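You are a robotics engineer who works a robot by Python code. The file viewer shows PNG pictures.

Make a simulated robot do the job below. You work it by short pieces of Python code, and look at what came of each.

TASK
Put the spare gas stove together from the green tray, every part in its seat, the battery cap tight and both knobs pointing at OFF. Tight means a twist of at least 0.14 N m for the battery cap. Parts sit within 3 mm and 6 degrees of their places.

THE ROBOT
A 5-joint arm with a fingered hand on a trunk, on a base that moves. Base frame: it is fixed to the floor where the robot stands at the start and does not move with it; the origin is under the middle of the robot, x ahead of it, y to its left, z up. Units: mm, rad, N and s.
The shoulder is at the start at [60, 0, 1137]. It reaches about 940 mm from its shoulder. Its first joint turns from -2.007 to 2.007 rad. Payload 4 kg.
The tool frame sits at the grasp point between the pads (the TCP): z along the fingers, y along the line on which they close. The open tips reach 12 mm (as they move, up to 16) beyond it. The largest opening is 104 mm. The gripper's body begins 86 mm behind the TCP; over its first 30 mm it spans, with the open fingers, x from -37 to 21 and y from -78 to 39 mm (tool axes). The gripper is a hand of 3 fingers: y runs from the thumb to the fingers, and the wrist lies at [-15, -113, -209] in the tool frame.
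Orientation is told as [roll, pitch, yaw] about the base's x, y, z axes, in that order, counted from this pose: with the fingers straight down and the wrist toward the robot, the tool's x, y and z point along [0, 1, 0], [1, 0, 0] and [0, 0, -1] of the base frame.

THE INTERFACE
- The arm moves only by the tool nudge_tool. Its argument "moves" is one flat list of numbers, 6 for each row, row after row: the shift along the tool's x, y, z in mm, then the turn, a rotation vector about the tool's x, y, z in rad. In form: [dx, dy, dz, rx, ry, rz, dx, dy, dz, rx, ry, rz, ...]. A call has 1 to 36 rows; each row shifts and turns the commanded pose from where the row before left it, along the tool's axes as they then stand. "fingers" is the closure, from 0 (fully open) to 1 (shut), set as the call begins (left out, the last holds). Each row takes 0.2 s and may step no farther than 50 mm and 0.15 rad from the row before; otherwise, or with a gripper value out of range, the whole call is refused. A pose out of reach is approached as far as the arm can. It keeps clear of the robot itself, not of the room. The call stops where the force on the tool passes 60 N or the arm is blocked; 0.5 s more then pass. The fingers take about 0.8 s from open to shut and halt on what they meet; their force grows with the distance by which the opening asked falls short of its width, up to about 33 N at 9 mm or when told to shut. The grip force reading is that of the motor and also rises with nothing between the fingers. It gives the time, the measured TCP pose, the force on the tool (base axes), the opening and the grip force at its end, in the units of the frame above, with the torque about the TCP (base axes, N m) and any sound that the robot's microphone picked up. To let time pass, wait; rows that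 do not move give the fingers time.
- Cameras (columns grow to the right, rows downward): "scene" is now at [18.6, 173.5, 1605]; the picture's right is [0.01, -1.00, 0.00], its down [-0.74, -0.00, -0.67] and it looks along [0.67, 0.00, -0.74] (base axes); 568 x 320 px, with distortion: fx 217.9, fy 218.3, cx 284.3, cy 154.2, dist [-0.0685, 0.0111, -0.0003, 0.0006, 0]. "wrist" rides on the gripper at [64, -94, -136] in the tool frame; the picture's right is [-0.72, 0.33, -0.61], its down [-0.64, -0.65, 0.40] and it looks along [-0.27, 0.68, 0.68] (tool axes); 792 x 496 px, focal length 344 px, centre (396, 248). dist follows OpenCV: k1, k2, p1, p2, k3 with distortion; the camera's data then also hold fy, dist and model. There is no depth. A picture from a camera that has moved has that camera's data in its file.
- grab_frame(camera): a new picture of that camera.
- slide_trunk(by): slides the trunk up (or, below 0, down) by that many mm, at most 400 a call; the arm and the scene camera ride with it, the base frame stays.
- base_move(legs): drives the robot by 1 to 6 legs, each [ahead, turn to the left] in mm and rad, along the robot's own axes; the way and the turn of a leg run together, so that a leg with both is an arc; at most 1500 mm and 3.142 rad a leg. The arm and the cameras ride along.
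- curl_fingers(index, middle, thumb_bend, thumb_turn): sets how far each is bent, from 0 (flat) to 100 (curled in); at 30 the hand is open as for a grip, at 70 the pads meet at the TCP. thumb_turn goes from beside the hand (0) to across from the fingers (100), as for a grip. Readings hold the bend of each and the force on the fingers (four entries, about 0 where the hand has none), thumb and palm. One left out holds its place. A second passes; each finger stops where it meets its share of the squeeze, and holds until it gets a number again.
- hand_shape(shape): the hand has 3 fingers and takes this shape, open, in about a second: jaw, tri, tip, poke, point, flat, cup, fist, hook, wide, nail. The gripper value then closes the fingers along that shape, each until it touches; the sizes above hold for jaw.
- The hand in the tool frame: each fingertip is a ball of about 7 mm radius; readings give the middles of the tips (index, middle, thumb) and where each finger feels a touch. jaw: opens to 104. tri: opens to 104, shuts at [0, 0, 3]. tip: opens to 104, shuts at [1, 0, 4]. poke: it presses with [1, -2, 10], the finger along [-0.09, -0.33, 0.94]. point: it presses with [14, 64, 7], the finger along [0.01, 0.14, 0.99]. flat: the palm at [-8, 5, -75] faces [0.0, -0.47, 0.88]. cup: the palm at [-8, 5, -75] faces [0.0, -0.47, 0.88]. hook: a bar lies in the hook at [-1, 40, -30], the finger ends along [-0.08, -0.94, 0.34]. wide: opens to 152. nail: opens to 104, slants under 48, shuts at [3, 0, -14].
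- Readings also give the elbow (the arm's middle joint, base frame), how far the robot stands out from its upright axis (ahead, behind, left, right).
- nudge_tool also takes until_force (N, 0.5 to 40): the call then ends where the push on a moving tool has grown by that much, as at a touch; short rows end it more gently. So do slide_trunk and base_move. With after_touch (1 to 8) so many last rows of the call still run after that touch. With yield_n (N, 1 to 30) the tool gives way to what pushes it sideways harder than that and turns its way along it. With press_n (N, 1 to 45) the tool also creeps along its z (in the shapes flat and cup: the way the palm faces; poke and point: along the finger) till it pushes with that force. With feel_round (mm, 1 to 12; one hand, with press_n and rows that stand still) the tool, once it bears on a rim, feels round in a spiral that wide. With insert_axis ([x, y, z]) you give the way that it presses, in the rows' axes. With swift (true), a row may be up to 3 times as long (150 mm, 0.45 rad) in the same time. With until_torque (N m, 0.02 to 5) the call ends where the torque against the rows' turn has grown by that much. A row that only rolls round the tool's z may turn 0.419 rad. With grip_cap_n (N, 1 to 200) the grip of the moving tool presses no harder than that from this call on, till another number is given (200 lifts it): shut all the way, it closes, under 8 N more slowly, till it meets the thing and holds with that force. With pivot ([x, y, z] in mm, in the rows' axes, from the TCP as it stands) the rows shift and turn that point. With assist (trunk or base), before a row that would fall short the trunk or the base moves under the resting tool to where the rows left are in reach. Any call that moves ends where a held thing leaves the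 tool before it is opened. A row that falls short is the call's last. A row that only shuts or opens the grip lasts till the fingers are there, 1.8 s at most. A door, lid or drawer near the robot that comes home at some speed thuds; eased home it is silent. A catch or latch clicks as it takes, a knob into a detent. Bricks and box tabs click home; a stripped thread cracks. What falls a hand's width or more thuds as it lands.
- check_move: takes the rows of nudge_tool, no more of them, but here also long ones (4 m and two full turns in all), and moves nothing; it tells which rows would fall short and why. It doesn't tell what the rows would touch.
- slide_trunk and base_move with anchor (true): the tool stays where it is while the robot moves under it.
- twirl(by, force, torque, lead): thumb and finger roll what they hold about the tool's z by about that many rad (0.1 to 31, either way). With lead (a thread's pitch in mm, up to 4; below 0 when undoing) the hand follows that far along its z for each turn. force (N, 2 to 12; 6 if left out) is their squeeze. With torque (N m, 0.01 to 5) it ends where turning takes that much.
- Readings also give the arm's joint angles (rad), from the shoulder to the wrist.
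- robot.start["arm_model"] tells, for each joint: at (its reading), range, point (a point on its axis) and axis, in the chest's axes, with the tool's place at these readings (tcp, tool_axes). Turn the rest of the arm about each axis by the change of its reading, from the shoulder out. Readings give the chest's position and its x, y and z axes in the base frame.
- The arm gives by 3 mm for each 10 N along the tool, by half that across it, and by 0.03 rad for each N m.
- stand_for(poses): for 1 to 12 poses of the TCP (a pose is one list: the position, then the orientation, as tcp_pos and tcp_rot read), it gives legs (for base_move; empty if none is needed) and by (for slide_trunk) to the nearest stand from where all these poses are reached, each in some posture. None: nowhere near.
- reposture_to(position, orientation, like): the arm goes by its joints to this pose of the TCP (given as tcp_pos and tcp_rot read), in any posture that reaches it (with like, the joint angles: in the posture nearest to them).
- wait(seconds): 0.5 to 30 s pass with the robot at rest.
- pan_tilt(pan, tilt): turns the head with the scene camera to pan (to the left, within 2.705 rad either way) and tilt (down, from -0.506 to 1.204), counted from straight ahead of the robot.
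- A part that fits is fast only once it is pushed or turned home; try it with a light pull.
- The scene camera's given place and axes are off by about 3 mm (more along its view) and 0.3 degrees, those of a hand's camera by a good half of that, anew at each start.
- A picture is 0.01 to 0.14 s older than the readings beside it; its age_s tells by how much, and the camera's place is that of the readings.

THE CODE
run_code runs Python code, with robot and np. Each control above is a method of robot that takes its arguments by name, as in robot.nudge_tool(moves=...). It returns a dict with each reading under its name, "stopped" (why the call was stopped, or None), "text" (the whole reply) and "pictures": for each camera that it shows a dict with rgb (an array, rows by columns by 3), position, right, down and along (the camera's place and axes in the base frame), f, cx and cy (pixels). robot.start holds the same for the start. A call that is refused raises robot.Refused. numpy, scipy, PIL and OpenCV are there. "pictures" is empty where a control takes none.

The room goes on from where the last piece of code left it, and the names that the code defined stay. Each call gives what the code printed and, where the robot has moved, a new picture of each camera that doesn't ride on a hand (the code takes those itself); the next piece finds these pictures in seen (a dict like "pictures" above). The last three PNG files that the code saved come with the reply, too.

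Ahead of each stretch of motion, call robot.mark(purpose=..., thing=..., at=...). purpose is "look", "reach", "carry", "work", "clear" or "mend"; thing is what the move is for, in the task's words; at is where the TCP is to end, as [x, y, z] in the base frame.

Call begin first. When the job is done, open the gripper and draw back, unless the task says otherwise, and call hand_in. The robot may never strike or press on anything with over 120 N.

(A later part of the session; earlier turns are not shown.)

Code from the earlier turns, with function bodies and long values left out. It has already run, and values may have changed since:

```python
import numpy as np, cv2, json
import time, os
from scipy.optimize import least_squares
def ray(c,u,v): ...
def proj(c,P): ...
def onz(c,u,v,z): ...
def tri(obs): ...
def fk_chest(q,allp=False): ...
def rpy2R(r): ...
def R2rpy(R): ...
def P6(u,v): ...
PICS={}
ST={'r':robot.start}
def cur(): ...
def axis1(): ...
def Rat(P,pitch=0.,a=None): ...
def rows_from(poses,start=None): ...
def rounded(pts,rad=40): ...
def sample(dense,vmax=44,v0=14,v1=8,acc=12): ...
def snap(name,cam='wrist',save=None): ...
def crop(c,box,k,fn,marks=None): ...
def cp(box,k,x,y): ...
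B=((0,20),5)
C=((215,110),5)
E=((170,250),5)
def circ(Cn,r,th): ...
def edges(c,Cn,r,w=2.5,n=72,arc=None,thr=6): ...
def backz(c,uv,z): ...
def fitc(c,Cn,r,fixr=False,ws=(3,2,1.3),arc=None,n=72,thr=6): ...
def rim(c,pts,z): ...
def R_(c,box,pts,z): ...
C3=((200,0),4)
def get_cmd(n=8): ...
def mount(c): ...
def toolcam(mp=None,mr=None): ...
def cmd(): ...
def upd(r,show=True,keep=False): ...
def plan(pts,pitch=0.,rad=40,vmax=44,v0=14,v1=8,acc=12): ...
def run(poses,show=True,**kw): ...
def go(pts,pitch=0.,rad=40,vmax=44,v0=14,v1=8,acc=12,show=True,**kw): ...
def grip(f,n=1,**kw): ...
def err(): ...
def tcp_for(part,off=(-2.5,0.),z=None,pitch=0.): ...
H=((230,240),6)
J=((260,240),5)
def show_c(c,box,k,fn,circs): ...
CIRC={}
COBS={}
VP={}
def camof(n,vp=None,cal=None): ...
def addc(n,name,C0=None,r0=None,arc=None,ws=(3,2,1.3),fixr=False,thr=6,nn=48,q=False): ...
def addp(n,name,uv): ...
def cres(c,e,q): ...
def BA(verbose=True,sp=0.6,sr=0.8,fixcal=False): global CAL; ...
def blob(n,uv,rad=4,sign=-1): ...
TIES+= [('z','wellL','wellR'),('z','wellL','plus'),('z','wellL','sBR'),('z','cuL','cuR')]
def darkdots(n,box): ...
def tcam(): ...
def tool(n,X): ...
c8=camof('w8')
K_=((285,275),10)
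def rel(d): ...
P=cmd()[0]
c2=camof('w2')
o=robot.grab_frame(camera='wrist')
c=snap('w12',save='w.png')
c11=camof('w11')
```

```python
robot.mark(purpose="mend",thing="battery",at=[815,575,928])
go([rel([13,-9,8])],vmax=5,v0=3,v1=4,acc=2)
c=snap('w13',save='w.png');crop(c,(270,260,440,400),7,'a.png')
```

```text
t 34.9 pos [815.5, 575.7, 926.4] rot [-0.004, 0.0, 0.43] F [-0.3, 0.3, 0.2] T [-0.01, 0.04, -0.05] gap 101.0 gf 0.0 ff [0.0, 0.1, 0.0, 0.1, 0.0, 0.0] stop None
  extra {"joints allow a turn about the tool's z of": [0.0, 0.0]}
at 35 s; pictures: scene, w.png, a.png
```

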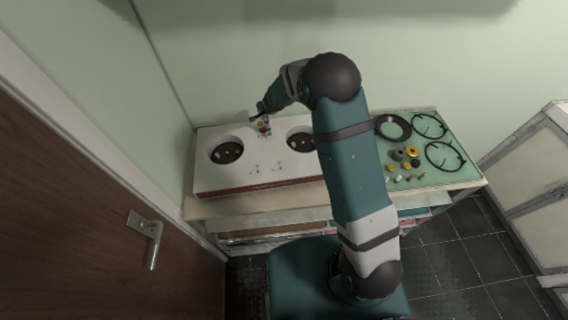

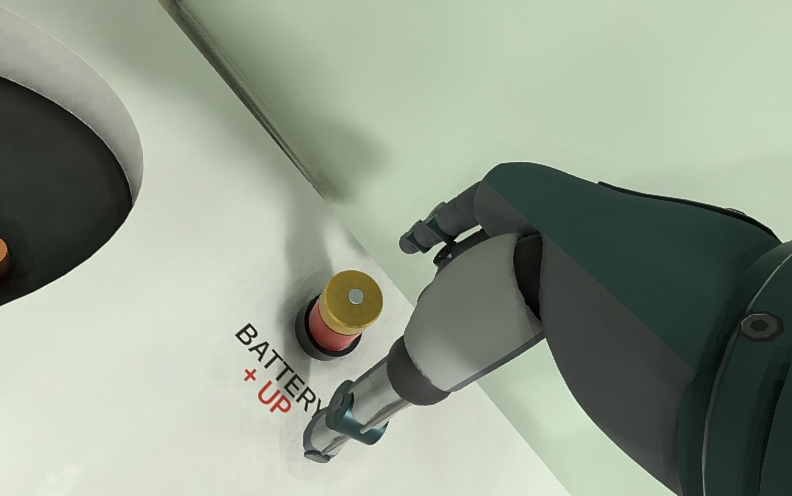

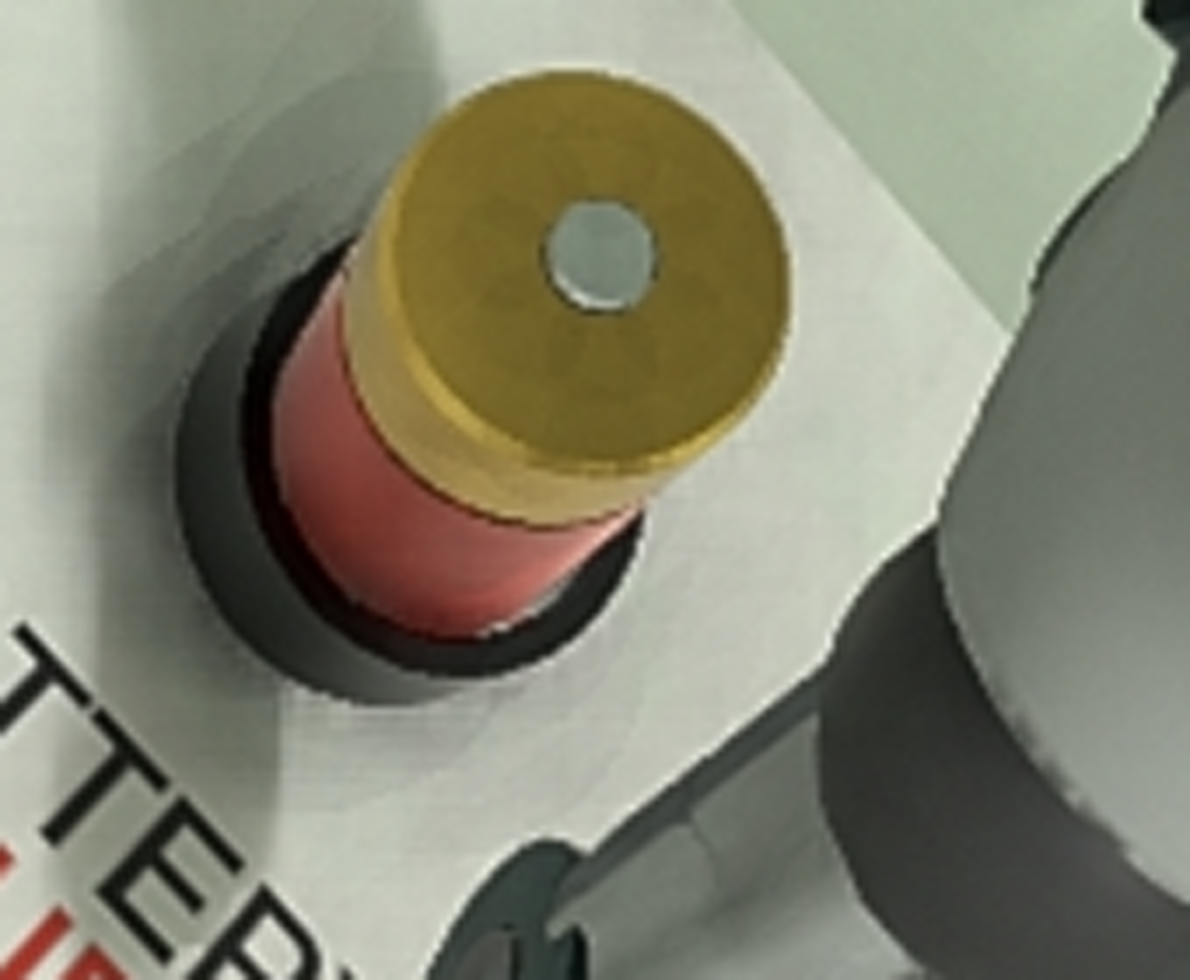

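```python
c13=camof('w13');L_=((270,260),7)
print(tri([(c11,*cp((285,275),8,922,155)),(c13,*cp(*L_,602,254))]))
for z in (942,946,950):print(onz(c13,*cp(*L_,602,254),z))
print(tri([(c13,*cp(*L_,602,254)),(camof('w11'),*cp((285,275),8,922,155))]))
U=np.array([np.cos(.16),np.sin(.16),0]);V=np.array([-np.sin(.16),np.cos(.16),0])
for p in [(1020,350),(1290,482)]:
    X=onz(c2,*cp(*B,*p),820);print('table back',X,X@U)
X=onz(c8,165,28,820);print(X,X@U,X@V)
print(ST['r']['fingertips'])
```

```text
(array([791.999, 590.754, 945.713]), [0.00032776076275758373, 0.00032776076263121444])
[794.868 590.673 942.   ]
[791.777 590.761 946.   ]
[788.685 590.849 950.   ]
(array([791.999, 590.754, 945.713]), [0.00032776076263121444, 0.00032776076275758373])
table back [972.999 326.994 820.   ] 1012.6676975189972
table back [981.119 258.984 820.   ] 1009.8482848496519
[869.949 925.506 820.   ] 1006.2874520229253 775.0859190624809
[[1.3, 56.7, 2.3], [-9.0, -3.1, -47.4], [0.0, -58.6, 1.5]]
at 35 s; pictures: none, as the robot has not moved
```

```python
d=np.array([-12.1,6.6,0]);d/=np.linalg.norm(d);NECK=np.array([804.0,584.2,0])
def tcp_tip(X,tip):
    P=np.array(X,float)
    for _ in range(4): P=np.array(X,float)-Rat(P)@np.array(tip,float)
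    return P
s_=np.array([794.9,589.2,936])+d*26
robot.mark(purpose="mend",thing="battery",at=[822,612,938])
go([tcp_tip([768,580,934],[0,-42,2.5]),tcp_tip(s_,[0,-42,2.5])],fingers=0.35,vmax=14,v0=6,v1=5,acc=6,rad=10)
tp=ST['r']['fingertips'][2];print(ST['r']['fingertips'],cur()[0]+cur()[1]@tp,s_)
e_=NECK+d*20.5+[0,0,936]
go([tcp_tip(e_,tp)-err()],vmax=4,v0=4,v1=2,acc=1,until_force=4)
c=snap('w14',save='w.png');crop(c,(250,270,420,420),7,'a.png')
```

```text
t 36.4 pos [810.6, 622.5, 937.5] rot [0.002, 0.0, 0.494] F [-0.3, 0.3, 0.1] T [-0.02, 0.01, -0.04] gap 70.1 gf 0.0 ff [0.0, 0.0, 0.0, 0.0, 0.0, 0.0] stop None
  extra {"joints allow a turn about the tool's z of": [0.0, 0.0]}
[[-0.1, 40.2, 4.2], [-9.0, -3.1, -47.4], [0.0, -41.1, 3.4]] [774.411 603.018 934.1  ] [772.075 601.65  936.   ]
t 37.8 pos [822.3, 613.7, 939.8] rot [0.0, 0.002, 0.475] F [-0.9, 0.7, 0.1] T [0.0, 0.01, 0.01] gap 70.2 gf 0.0 ff [0.0, 0.1, 0.0, 0.0, 0.1, 0.1] stop None
  extra {"joints allow a turn about the tool's z of": [0.0, 0.0]}
at 38 s; pictures: scene, w.png, a.png
```

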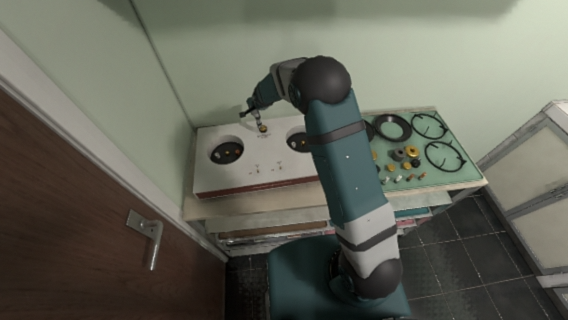

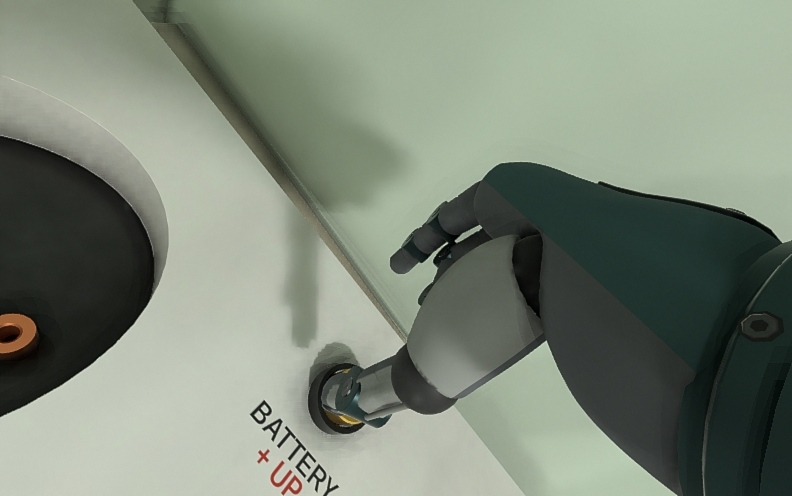

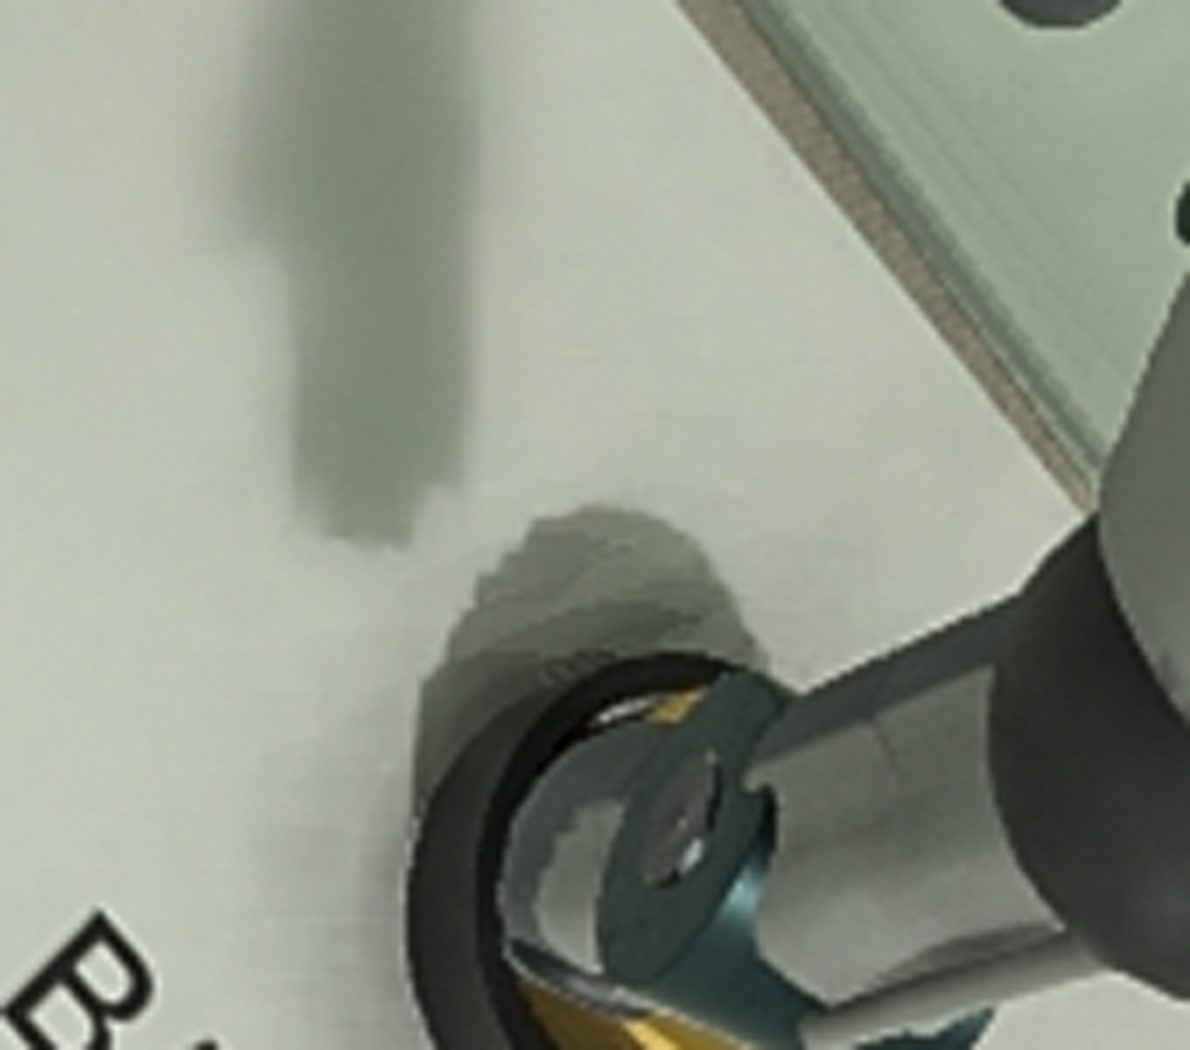

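```python
def onx(uv,x):
    o,d=ray(tcam(),*uv);return o+d*(x-o[0])/d[0]
for nm,uv in dict(thumb_open=(338,402),thumb70=cp((250,270),7,680,820),thumb53=cp((320,345),16,500,530),thumb19=cp(*J,520,530),thumb0=cp(*H,872,480)).items(): print(nm,onx(uv,9))
for nm,uv in dict(idxDIP_open=cp((385,210),16,370,190),idxDIP53=cp(*C3,800,950),idxPIP53=cp(*C3,930,835),idxDIP19=cp(*J,655,75),idxDIP0=cp(*H,895,225),idxPIP0=cp(*H,1095,35)).items(): print(nm,onx(uv,14))
# thumb silhouette on plane x=0
for nm,pts in dict(t53=[(329,381),(333,392),(350,402),(381,413),(400,406),(440,411),(355,357),(390,352),(406,342)],).items():
    print([np.round(onx(p,0)[1:]) for p in pts])
```

```text
thumb_open [  9.    -53.156 -16.274]
thumb70 [  9.    -47.439 -17.643]
thumb53 [  9.    -43.769 -17.587]
thumb19 [  9.    -29.138 -15.963]
thumb0 [  9.    -15.564 -15.313]
idxDIP_open [ 14.     54.477 -10.107]
idxDIP53 [14.    40.026 -9.975]
idxPIP53 [ 14.     48.125 -33.242]
idxDIP19 [14.    25.615 -9.719]
idxDIP0 [14.     9.248 -9.133]
idxPIP0 [ 14.     20.435 -29.546]
[array([-33.,  24.]), array([-40.,  13.]), array([-47.,  -7.]), array([-54., -32.]), array([-52., -41.]), array([-56., -61.]), array([-23.,   8.]), array([-28., -22.]), array([-25., -31.])]
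at 38 s; pictures: none, as the robot has not moved
```

```python
robot.mark(purpose="reach",thing="battery cap",at=[656,119,846])
T=tcp_for([656,119.5,0],off=(0.3,-1.0),z=895)
go([[800,560,955],[700,230,955],T],rad=[30,100],fingers=0.5,vmax=48)
c=snap('w15',save='w.png');print(ST['r']['fingertips'],err())
```

```text
t 41.2 pos [657.6, 119.8, 895.3] rot [-0.001, 0.001, -0.462] F [0.0, 0.2, 1.1] T [0.0, 0.01, 0.0] gap 51.0 gf 0.1 ff [0.0, 0.0, 0.1, 0.1, 0.1, 0.0] stop None
  extra {"joints allow a turn about the tool's z of": [0.0, 0.0]}
[[-0.4, 33.3, 3.9], [-8.8, -3.9, -46.8], [0.1, -34.1, 3.6]] [0.842 1.018 0.3  ]
at 41 s; pictures: scene, w.png
```

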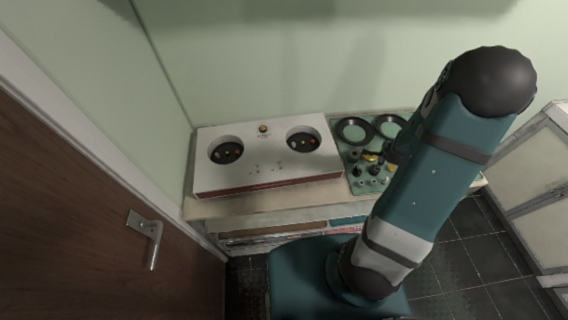

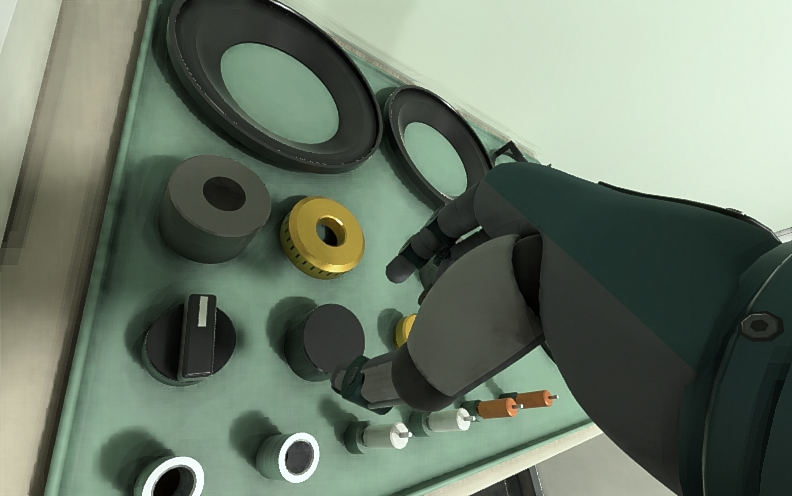

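```python
w15=PICS['w15']
crop(w15,(120,280,380,496),5,'a.png');crop(w15,(330,375,580,470),6,'b.png');crop(w15,(150,0,510,290),4,'c.png')
```

```text
at 41 s; pictures: a.png, b.png, c.png
```

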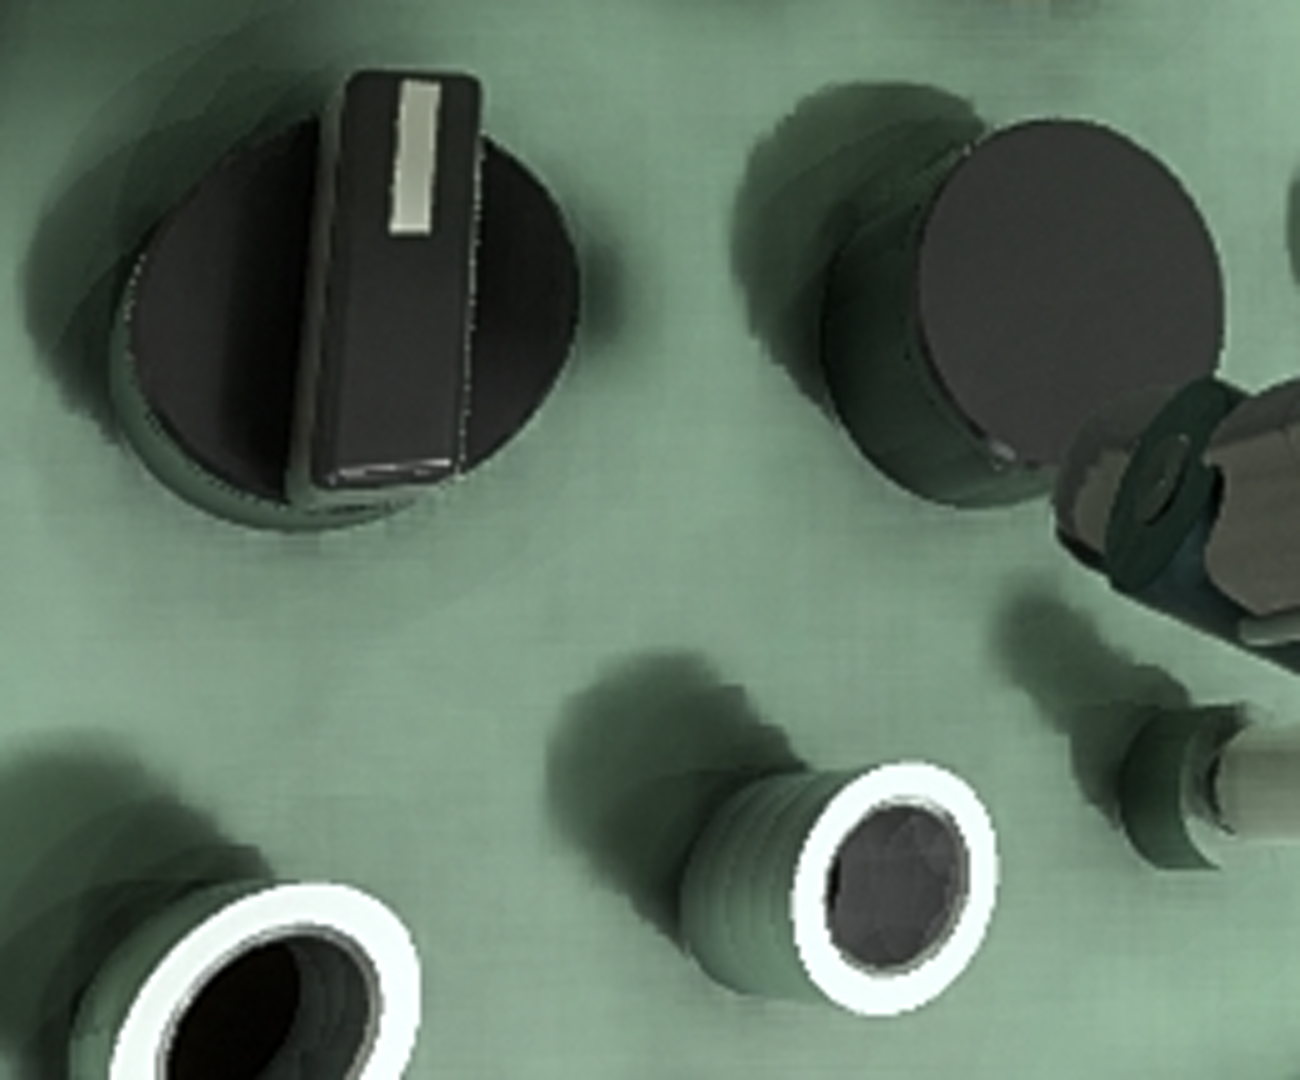

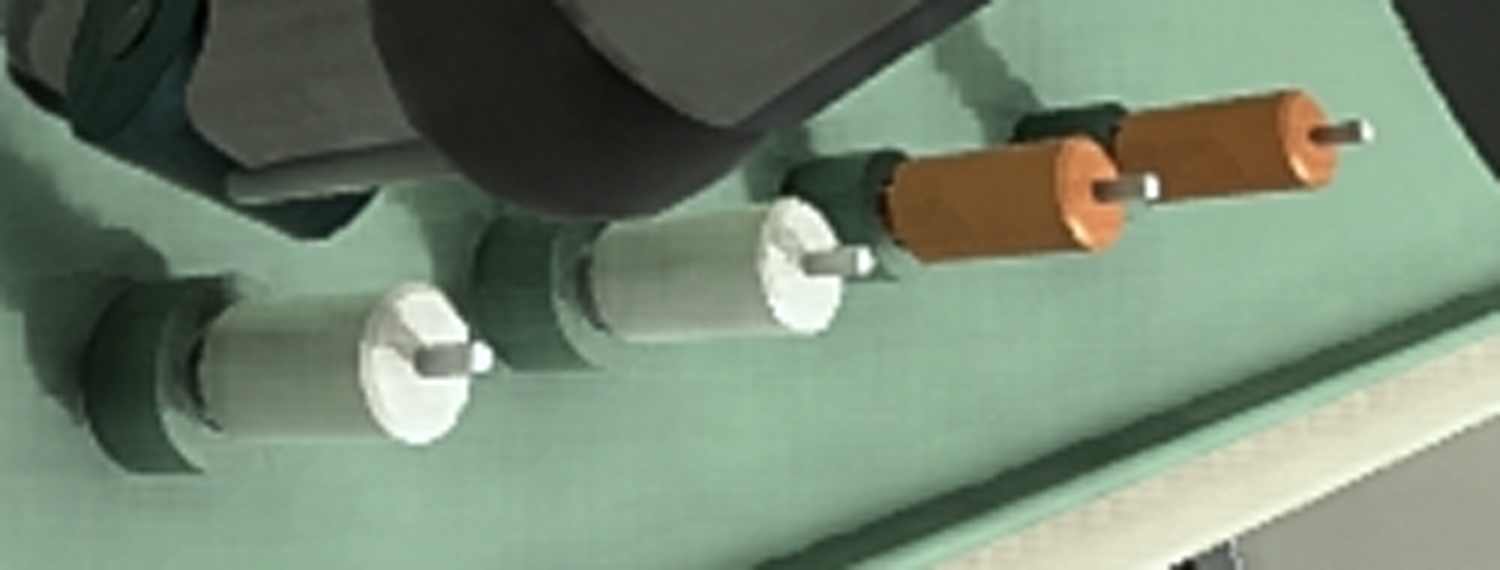

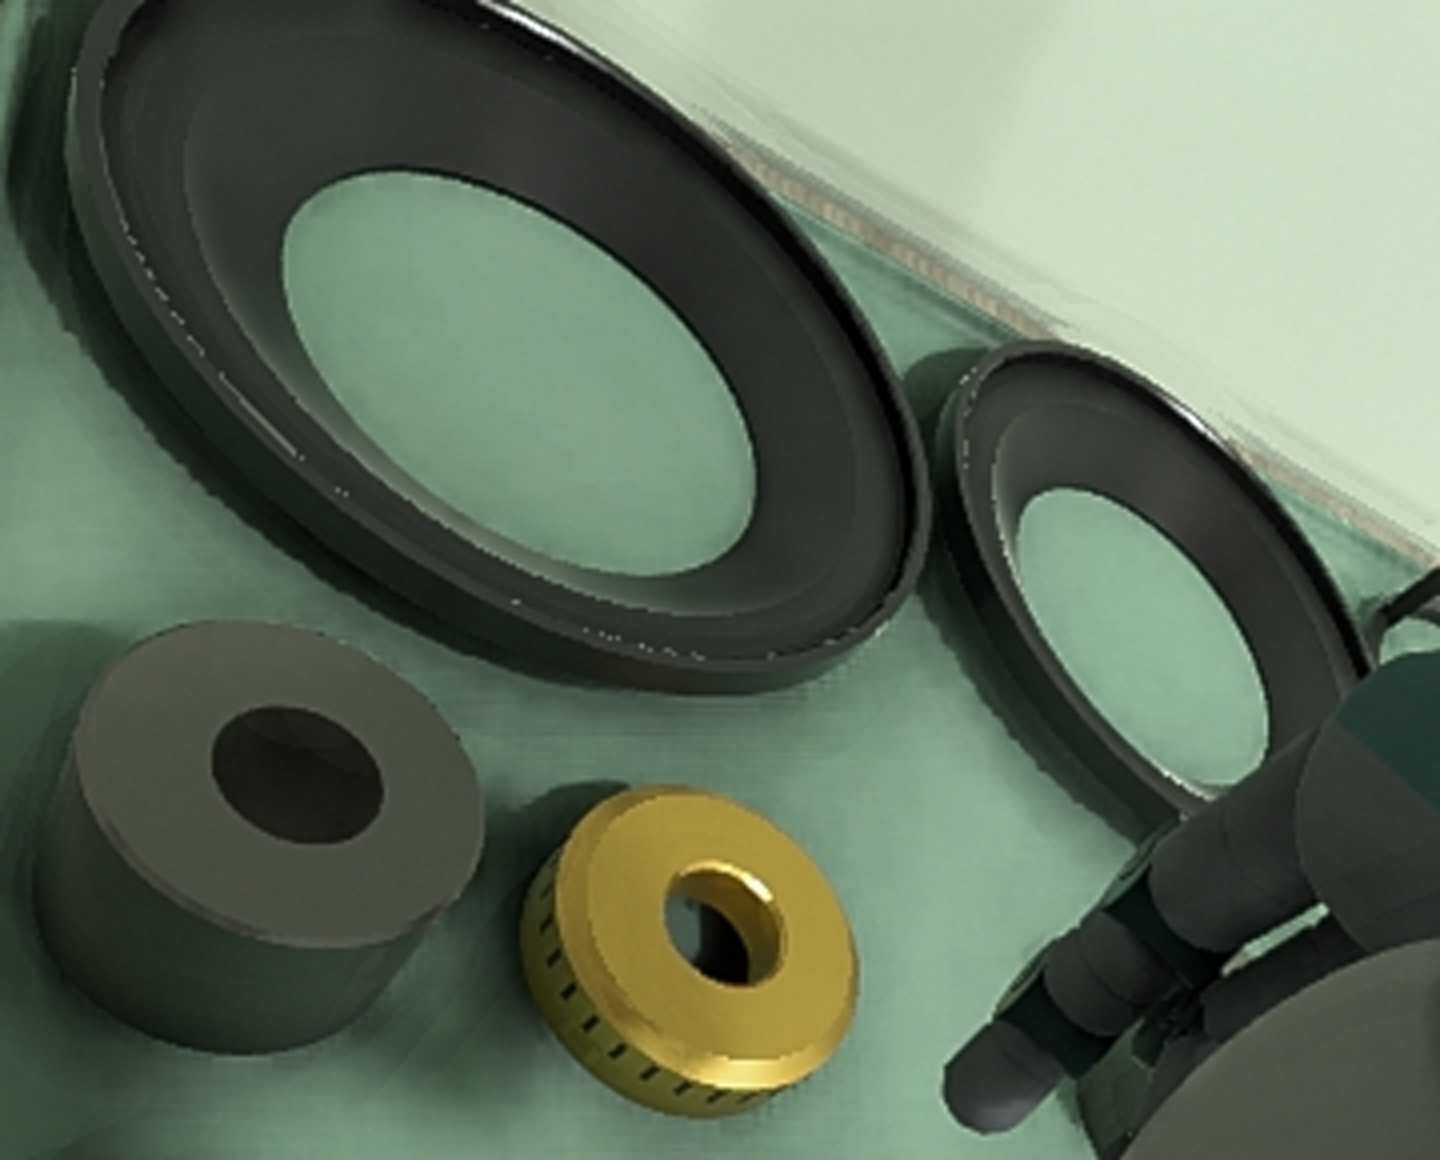

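```python
A15=((120,280),5);B15=((330,375),6);C15=((150,0),4)
def addm(n,name,box,pts,z,**kw):
    C0,r0=R_(camof(n),box,pts,z);kw.setdefault('ws',(1.5,1.2));return addc(n,name,C0,r0,**kw)
def arc_of(n,box,pts,z):
    c=camof(n);C0,r0=R_(c,box,pts,z);Q=backz(c,np.array([cp(*box,*p) for p in pts]),z)-C0;a=np.unwrap(np.arctan2(Q[:,1],Q[:,0]));return (a.min(),a.max())
def adda(n,name,box,pts,z,**kw):
    return addm(n,name,box,pts,z,arc=arc_of(n,box,pts,z),nn=30,**kw)
addm('w2','s2o',E,[(490,980),(556,904),(605,962),(538,1040)],855);addm('w15','s2o',A15,[(791,905),(912,761),(998,870),(880,1016)],855)
addm('w2','s1o',E,[(164,1008),(250,921),(306,985),(220,1071)],855);adda('w15','s1o',A15,[(112,1060),(180,940),(315,883),(420,990),(405,1060)],855)
addm('w2','body1h',E,[(371,210),(425,158),(484,213),(428,265)],863);addm('w15','body1h',C15,[(212,765),(280,705),(385,790),(315,844)],863)
adda('w2','body1b',E,[(245,230),(237,270),(280,355),(365,386),(430,368)],822);adda('w15','body1b',C15,[(35,880),(90,985),(240,1053),(340,1015)],822)
adda('w2','bcapt',E,[(697,533),(765,565),(791,640),(760,720),(700,753)],848);adda('w15','bcapt',A15,[(990,135),(1060,118),(1170,175),(1224,310),(1218,360)],848)
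adda('w2','bcapb',E,[(560,610),(546,670),(580,740),(640,765)],822);adda('w15','bcapb',A15,[(825,300),(825,385),(880,470),(975,508),(1030,500)],822)
addm('w2','drip1h',C,[(229,440),(360,316),(603,540),(480,667)],825);addm('w15','drip1h',C15,[(283,265),(400,171),(757,480),(640,577)],825)
addm('w15','drip2h',C15,[(1018,540),(1065,489),(1269,715),(1235,784)],826)
addm('w2','crown1h',E,[(686,285),(730,240),(783,295),(737,341)],843);addm('w15','crown1h',C15,[(665,905),(712,861),(787,945),(745,988)],843)
addp('w15','t1tip',cp(*B15,1152,186));addp('w15','t2tip',cp(*B15,1367,131))
addp('w15','k1a',cp(*A15,411,233));addp('w15','k1b',cp(*A15,421,82));addp('w2','k1a',cp(*E,335,590));addp('w2','k1b',cp(*E,346,507))
TIES+=[('xy','body1h','body1b'),('xy','bcapt','bcapb'),('z','bcapb','body1b'),('z','s1o','s2o'),('z','body1h','body2h'),('z','t1tip','t2tip'),('z','k1a','k1b')]
BA()
```

```text
w2 s2o [595.915 138.219 855.   ] 10.15 48 0.08
w15 s2o [596.632 138.81  855.   ] 10.04 48 0.04
w2 s1o [587.876 187.505 855.   ] 10.12 48 0.06
w15 s1o [588.629 187.938 855.   ] 10.02 30 0.04
w2 body1h [717.836 198.433 863.   ] 10.4 48 0.08
w15 body1h [718.383 198.717 863.   ] 10.5 48 0.04
w2 body1b [719.592 197.815 822.   ] 25.59 30 0.07
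w15 body1b [720.376 198.501 822.   ] 25.41 28 0.06
w2 bcapt [655.529 119.912 848.   ] 21.0 30 0.09
w15 bcapt [656.235 120.24  848.   ] 21.15 30 0.07
w2 bcapb [656.593 119.229 822.   ] 21.84 30 0.07
w15 bcapb [656.97  119.507 822.   ] 21.63 30 0.03
w2 drip1h [865.325 169.267 825.   ] 51.68 46 0.17
w15 drip1h [866.879 169.532 825.   ] 51.73 48 0.18
w15 drip2h [894.99  -13.585 826.   ] 51.5 36 0.28
w2 crown1h [731.361 125.194 843.   ] 11.6 48 0.22
w15 crown1h [732.646 125.244 843.   ] 12.31 37 0.1
cal [-1.683 -1.444  1.193  5.106  1.192  1.062 -0.083] [0.687 0.96  1.031 1.416 1.254 1.218 0.281] rms 0.3369567025142836
w1 [-0.113  0.311 -0.132 -0.134  0.009  0.143]
w15 [-0.446 -0.128  0.182 -0.073 -0.036  0.405]
w2 [-0.128  0.462 -0.477 -0.034 -0.231 -0.154]
w3 [-0.257  0.272 -0.144 -0.064 -0.169 -0.237]
w4 [ 0.367 -0.064  0.155  0.083 -0.056  0.134]
w6 [ 0.193 -0.462  0.18   0.006 -0.069 -0.063]
w8 [ 0.383 -0.39   0.19   0.031 -0.009 -0.022]
crown2h [760.726 -67.299 842.574  11.532] [1.165 1.138 1.447]
body2h [733.484   3.021 862.915  10.531] [1.002 1.017 1.304]
wellL [696.679 725.861 894.56   75.322] [1.322 1.014 1.471]
wellR [763.805 412.004 894.557  75.026] [1.249 0.906 1.47 ]
cuL [705.581 684.577 867.65    8.142] [1.285 0.938 1.507]
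cuR [772.849 370.877 867.653   8.153] [1.234 0.878 1.508]
drip2h [894.749 -13.896 826.579  51.526] [1.279 1.226 1.348]
s2o [596.178 138.209 853.941  10.123] [0.755 0.927 1.588]
s1o [588.123 187.658 853.947  10.091] [0.765 0.809 1.587]
body1h [718.098 198.643 862.915  10.492] [0.959 0.916 1.303]
body1b [718.133 198.709 825.578  25.115] [0.959 0.918 1.408]
bcapt [655.342 121.125 849.978  20.894] [0.842 0.951 1.388]
bcapb [655.44  121.177 825.58   21.08 ] [0.845 0.949 1.409]
drip1h [863.466 170.    827.779  51.317] [1.383 1.109 1.456]
crown1h [729.863 126.847 846.522  11.918] [1.04  1.028 1.466]
t2tip [628.996 -65.375 876.609] [0.8   1.019 1.23 ]
t1tip [620.675 -14.099 876.612] [0.784 0.93  1.229]
nub0 [ 637.288 -117.11   875.44 ] [0.865 1.513 1.918]
plus [760.237 585.511 894.562] [1.332 0.862 1.474]
sBR [921.472 323.304 894.556] [1.671 1.135 1.474]
dot1 [687.832 -25.007 845.754] [0.986 0.996 1.708]
dot2 [681.845 -28.575 846.015] [0.967 0.997 1.738]
dot5 [673.669 -14.544 844.028] [1.273 0.984 3.664]
dot0 [689.34  -18.281 845.996] [0.983 0.988 1.68 ]
dot7 [685.785 -12.435 845.823] [1.272 0.985 2.941]
dot3 [675.216 -27.083 845.883] [0.939 0.988 1.756]
dot4 [671.687 -21.168 845.591] [0.918 0.974 1.747]
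dot6 [679.171 -10.836 845.378] [1.259 0.975 3.228]
k1b [662.994 194.773 856.14 ] [1.156 0.942 2.639]
k1a [648.923 192.38  856.14 ] [1.037 0.941 2.639]
at 41 s; pictures: none, as the robot has not moved
```

```python
def perr(n): return camof(n)['tcp'][0]-cmd()[0]
T=tcp_for([655.4,121.1,0],off=(-0.1,-0.6),z=845)-perr('w15')*0.7
go([T+[0,0,25],T],rad=10,vmax=24)
c=snap('w16');c_=camof('w16')
f=fitc(c_,[655.4,121.1,825.6],21.1,arc=(0.9,3.2),n=30,fixr=True);print(f[0],f[3],len(f[2]),tool('w16',f[0]))
show_c(c_,(270,230,470,420),5,'a.png',[([655.4,121.1,825.6],21.1),([655.4,121.1,850],20.9)])
```

```text
t 42.4 pos [656.1, 121.7, 842.6] rot [-0.001, 0.001, -0.462] F [0.7, -0.8, 0.9] T [-0.01, 0.0, -0.01] gap 51.0 gf 0.0 ff [0.0, 0.0, 0.0, 0.0, 0.0, 0.0] stop None
  extra {"joints allow a turn about the tool's z of": [0.0, 0.0]}
[653.731 123.076 825.6  ] 0.06828827236770962 22 [ 0.192 -2.717 17.003]
at 42 s; pictures: scene, a.png
```

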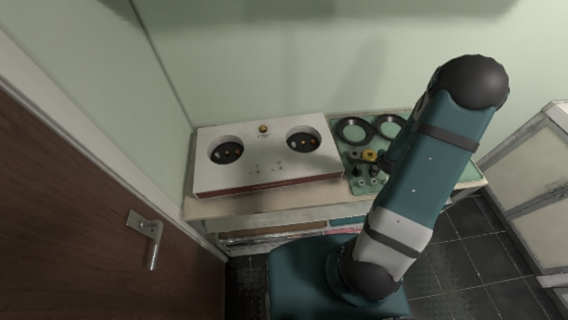

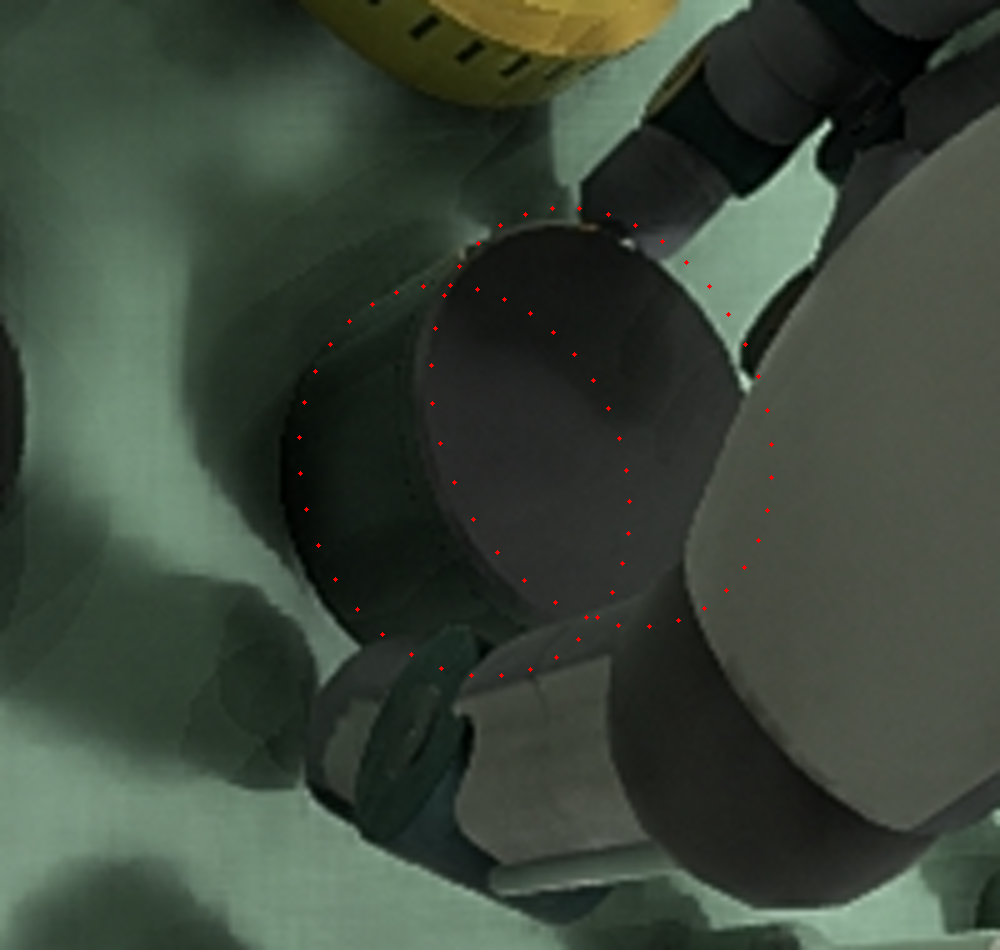

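```python
KIND={'body1b':'near','bcapb':'near','bcapt':'far'}
HANDPOLY=np.array([(792,496),(792,240),(505,158),(470,185),(395,235),(375,270),(400,300),(395,345),(335,360),(300,440),(320,470),(450,410),(545,345),(680,496)],np.int32)
def vis_arc(c,name):
    q=CIRC[name];k=KIND.get(name,'full');a=np.arctan2(*(c['position']-q[:3])[[1,0]])
    return None if k=='full' else ((a-1.25,a+1.25) if k=='near' else (a+np.pi-1.25,a+np.pi+1.25))
def locate(n,names,ws=(6,3,1.5),mask=True,sp=1.0,sr=1.0,store=True):
    vp=VP.get(n,np.zeros(6)).copy()
    for w_ in ws:
        c=camof(n,vp);E_={}
        for nm in names:
            q=CIRC[nm]
            if (q[:3]-c['position'])@c['along']<40: continue
            e=edges(c,q[:3],q[3],w_,48 if q[3]<30 else 90,vis_arc(c,nm),5)
            if len(e) and mask: e=e[[cv2.pointPolygonTest(HANDPOLY,(float(u),float(v)),False)<0 for u,v in e]]
            if len(e)>=6:E_[nm]=e
        def f(x):
            cc=camof(n,x);return np.concatenate([cres(cc,e,CIRC[nm])/0.35 for nm,e in E_.items()]+[np.repeat(x/np.array([sp]*3+[sr]*3),4)*0.9])
        vp=least_squares(f,vp,loss='soft_l1' if w_>2 else 'cauchy',f_scale=1.5).x
    VP[n]=vp;c=camof(n);txt=[]
    for nm,e in E_.items():
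        r_=cres(c,e,CIRC[nm]);ok=np.abs(r_)<0.9;txt.append(f'{nm}:{ok.sum()}/{len(e)}')
        if store and ok.sum()>=8 and ok.mean()>0.5: COBS[(n,nm)]=e[ok]
    cm=PICS[n]['rd'].get('cmd')
    print(n,'corr',vp,' '.join(txt),'| true-cmd',None if cm is None else c['tcp'][0]-cm[0])
    return c
locate('w16',['body1h','body1b','crown1h','drip1h','s2o','s1o'])
print(tool('w16',CIRC['bcapt'][:3]))
grip(1.0,grip_cap_n=12)
c=snap('w17');c_=locate('w17',['body1h','body1b','crown1h','drip1h','s2o','s1o'])
f=fitc(c_,[655.4,121.1,825.6],21.1,arc=(0.9,3.0),n=30,fixr=True);print(f[0],f[3],len(f[2]),tool('w17',f[0]))
f=fitc(c_,[655.4,121.1,850],20.9,arc=(-1.0,1.2),n=30,fixr=True);print(f[0],f[3],len(f[2]),tool('w17',f[0]))
show_c(c_,(270,230,470,420),5,'a.png',[([655.4,121.1,825.6],21.1),([655.4,121.1,850],20.9)])
for n in ('w9','w10','w11','w13','w14'): locate(n,['wellL','cuL'])
```

```text
w16 corr [ 1.447 -1.278  1.127 -1.733 -2.409  1.59 ] body1h:48/48 body1b:44/44 crown1h:33/44 drip1h:57/64 s2o:27/27 s1o:21/21 | true-cmd [ 1.842  0.123 -0.936]
[-0.359 -2.275 -6.256]
t 43.5 pos [655.9, 121.7, 842.7] rot [-0.001, 0.001, -0.462] F [0.7, 0.3, 0.0] T [-0.02, -0.02, -0.01] gap 38.0 gf 12.0 ff [8.3, 0.0, 0.0, 0.0, 8.3, 0.1] stop None
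  extra {'mean force': [-0.11, -0.15, 0.27], 'touch': [[-0.7, 19.4, 3.6], None, [-0.5, -21.1, 3.0]], "joints allow a turn about the tool's z of": [0.0, 0.0]}
  tips [[0.0, 24.4, 4.3], [-9.0, -2.7, -49.7], [0.3, -27.5, 2.6]]
w17 corr [ 1.519 -1.276  1.099 -1.488 -2.505  1.683] body1h:48/48 body1b:40/44 crown1h:33/44 drip1h:59/64 s2o:27/27 s1o:22/22 | true-cmd [ 1.714  0.125 -0.864]
[655.674 120.295 825.6  ] 0.09786997296563626 24 [-0.868 -1.541 18.197]
[655.652 119.811 850.   ] 0.1042724159691133 25 [-1.342 -1.299 -6.202]
w9 corr [-0.033  2.009  1.144  0.038  0.072 -0.17 ] wellL:37/41 cuL:48/48 | true-cmd [0.26  0.961 0.544]
w10 corr [ 0.568  0.032  0.912 -0.434  0.122 -0.268] wellL:35/37 cuL:48/48 | true-cmd None
w11 corr [ 2.184  0.587 -0.683 -0.62  -0.14  -0.193] wellL:34/37 cuL:48/48 | true-cmd None
w13 corr [ 1.873  0.679  0.758  0.053  0.078 -0.258] wellL:31/32 cuL:8/8 | true-cmd [ 2.484  1.001 -0.117]
w14 corr [ 1.83   0.006 -0.23  -0.151 -0.117 -0.112] wellL:36/37 cuL:26/26 | true-cmd None
at 44 s; pictures: scene, a.png
```

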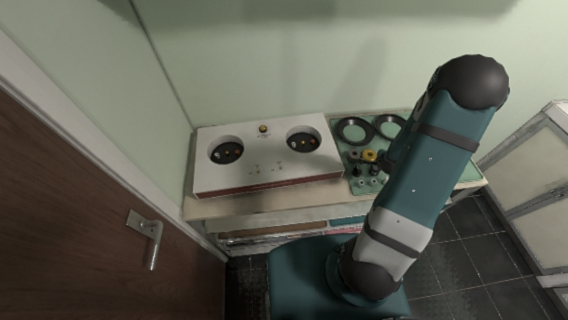

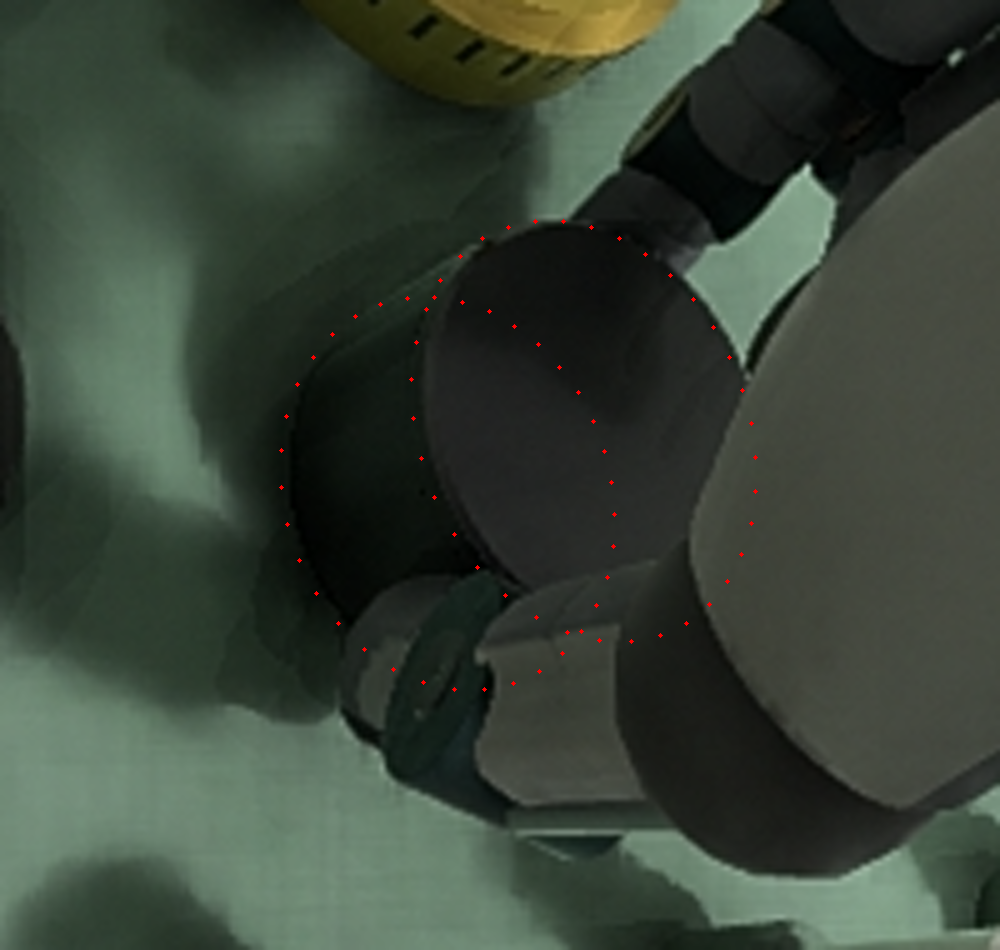

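```python
addc('w8','neckb',[804.1,584.2,894.5],17.05,arc=(1.3,4.3),nn=40);KIND['neckb']='near';TIES.append(('z','neckb','wellL'))
for n in('w9','w10','w11','w13'): addc(n,'neckb',arc=(1.5,3.7),nn=30,ws=(2,1.2))
BA(verbose=['neckb','wellL','cuL','wellR'],sp=1.0,sr=1.0)
NK=CIRC['neckb'][:3]
T=tcp_for(NK,off=(-1,-1.5),z=940)
robot.mark(purpose="carry",thing="battery cap",at=[float(T[0]),float(T[1]),920])
P=cmd()[0]
go([[P[0],P[1],935],[740,300,965],[T[0],T[1],965],T],rad=[45,100,20],vmax=48)
c=snap('w18',save='w.png');c_=locate('w18',['wellL','cuL','neckb']);crop(c,(270,230,470,420),5,'a.png')
print(tool('w18',NK))
```

```text
w8 neckb [804.328 584.231 894.5  ] 17.11 40 0.05
w9 neckb [804.47 584.5  894.5 ] 16.95 30 0.05
w10 neckb [804.19  584.627 894.5  ] 16.94 30 0.05
w11 neckb [804.346 584.651 894.5  ] 16.88 30 0.05
w13 neckb [804.733 584.639 894.5  ] 16.97 30 0.05
cal [-1.795 -1.109  1.273  5.005  1.595  0.659 -0.126] [0.693 0.962 1.034 1.328 1.177 1.187 0.279] rms 0.3521153095518683
wellL [695.929 724.769 895.016  75.062] [1.171 0.923 1.389]
wellR [763.095 411.996 895.012  74.805] [1.181 0.908 1.391]
cuL [704.927 683.713 868.158   8.083] [1.149 0.851 1.451]
neckb [803.424 584.01  895.009  17.004] [1.317 0.802 1.393]
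t 47.1 pos [805.2, 586.4, 939.7] rot [0.001, 0.005, 0.447] F [1.0, 1.2, -0.1] T [0.01, 0.01, -0.04] gap 35.1 gf 12.0 ff [10.7, 0.1, 0.0, 0.1, 10.7, 0.0] stop None
  extra {'touch': [[-1.0, 20.0, 3.8], None, [-0.9, -22.1, 3.2]], "joints allow a turn about the tool's z of": [0.0, 0.0]}
w18 corr [ 0.637 -0.993  0.192 -0.213  0.001 -0.601] wellL:36/39 cuL:48/48 neckb:42/42 | true-cmd [ 1.492 -0.152 -0.108]
[-0.255 -2.551 44.896]
at 47 s; pictures: scene, w.png, a.png
```

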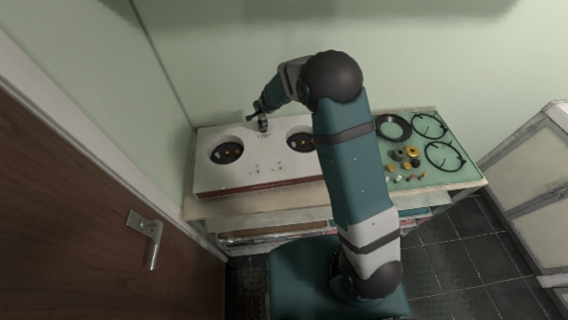

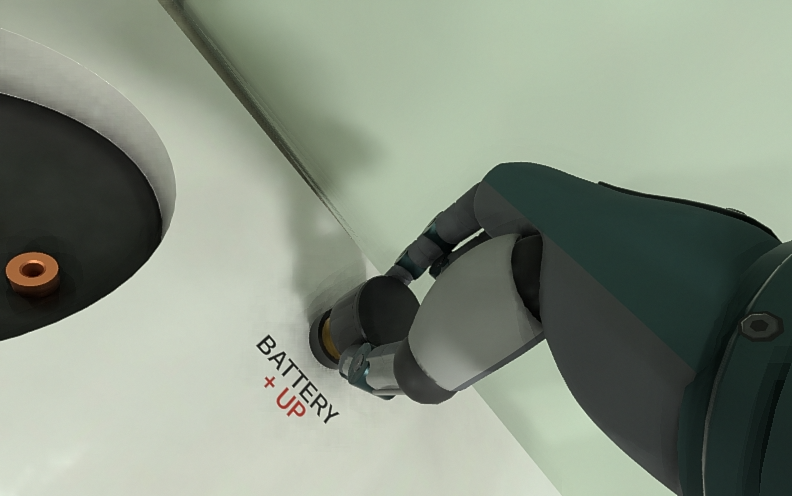

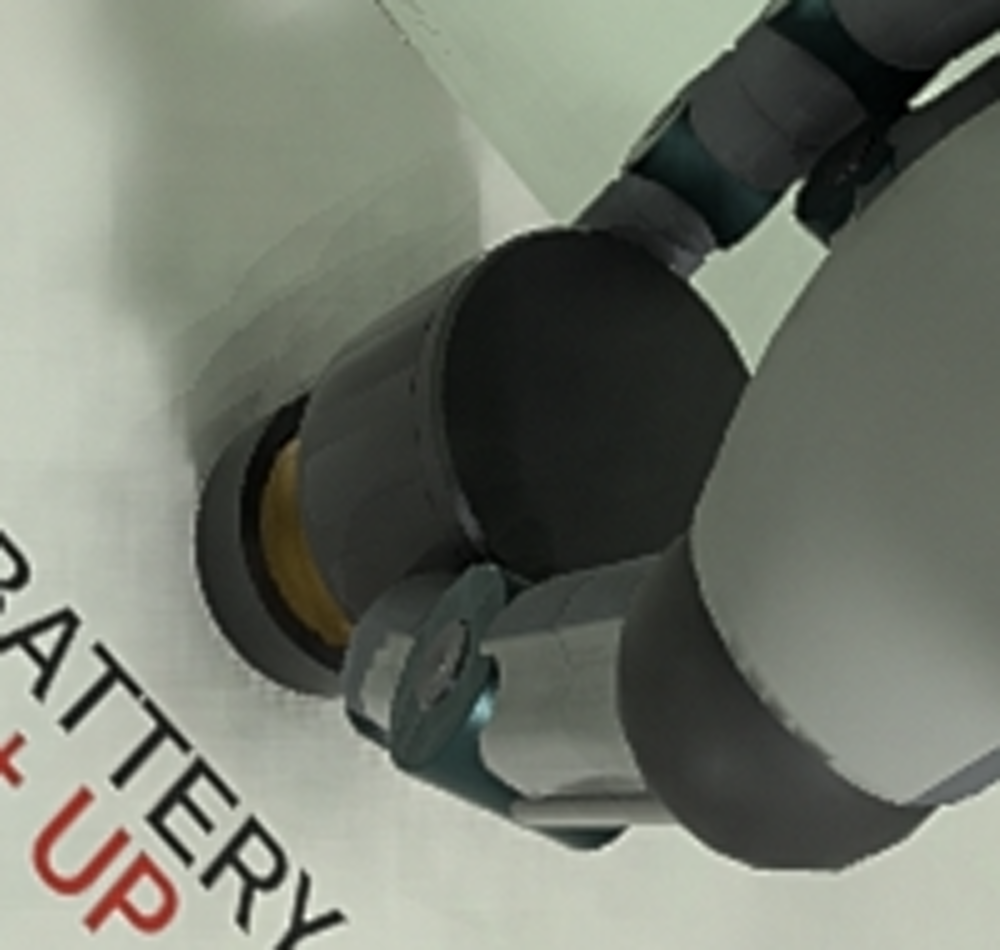

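```python
def tview(n):
    tc=tcam();tc['rgb']=PICS[n]['rgb'];return tc
for n in('w17','w18'):
    tc=tview(n)
    b=fitc(tc,[-1.2,-1.4,18.2],21.1,arc=(-0.9,0.45),n=30,fixr=True,ws=(3,1.5));t=fitc(tc,[-1.5,-1.2,-6.2],20.9,arc=(0.9,2.9),n=30,fixr=True,ws=(3,1.5))
    print(n,b[0],b[3],len(b[2]),t[0],t[3],len(t[2]))
show_c(tc,(300,250,440,390),8,'a.png',[(b[0],21.1),(t[0],20.9)]);print(ST['r']['fingertips'])
```

```text
w17 [-1.067 -1.181 18.2  ] 0.11549949999820086 23 [-1.644 -1.057 -6.2  ] 0.083526975640833 18
w18 [-2.2   -1.641 18.2  ] 0.08216998818111776 29 [-2.358 -1.014 -6.2  ] 0.05018009688260072 20
[[0.0, 24.4, 4.3], [-9.1, -2.4, -59.1], [0.3, -27.5, 2.6]]
at 47 s; pictures: a.png
```

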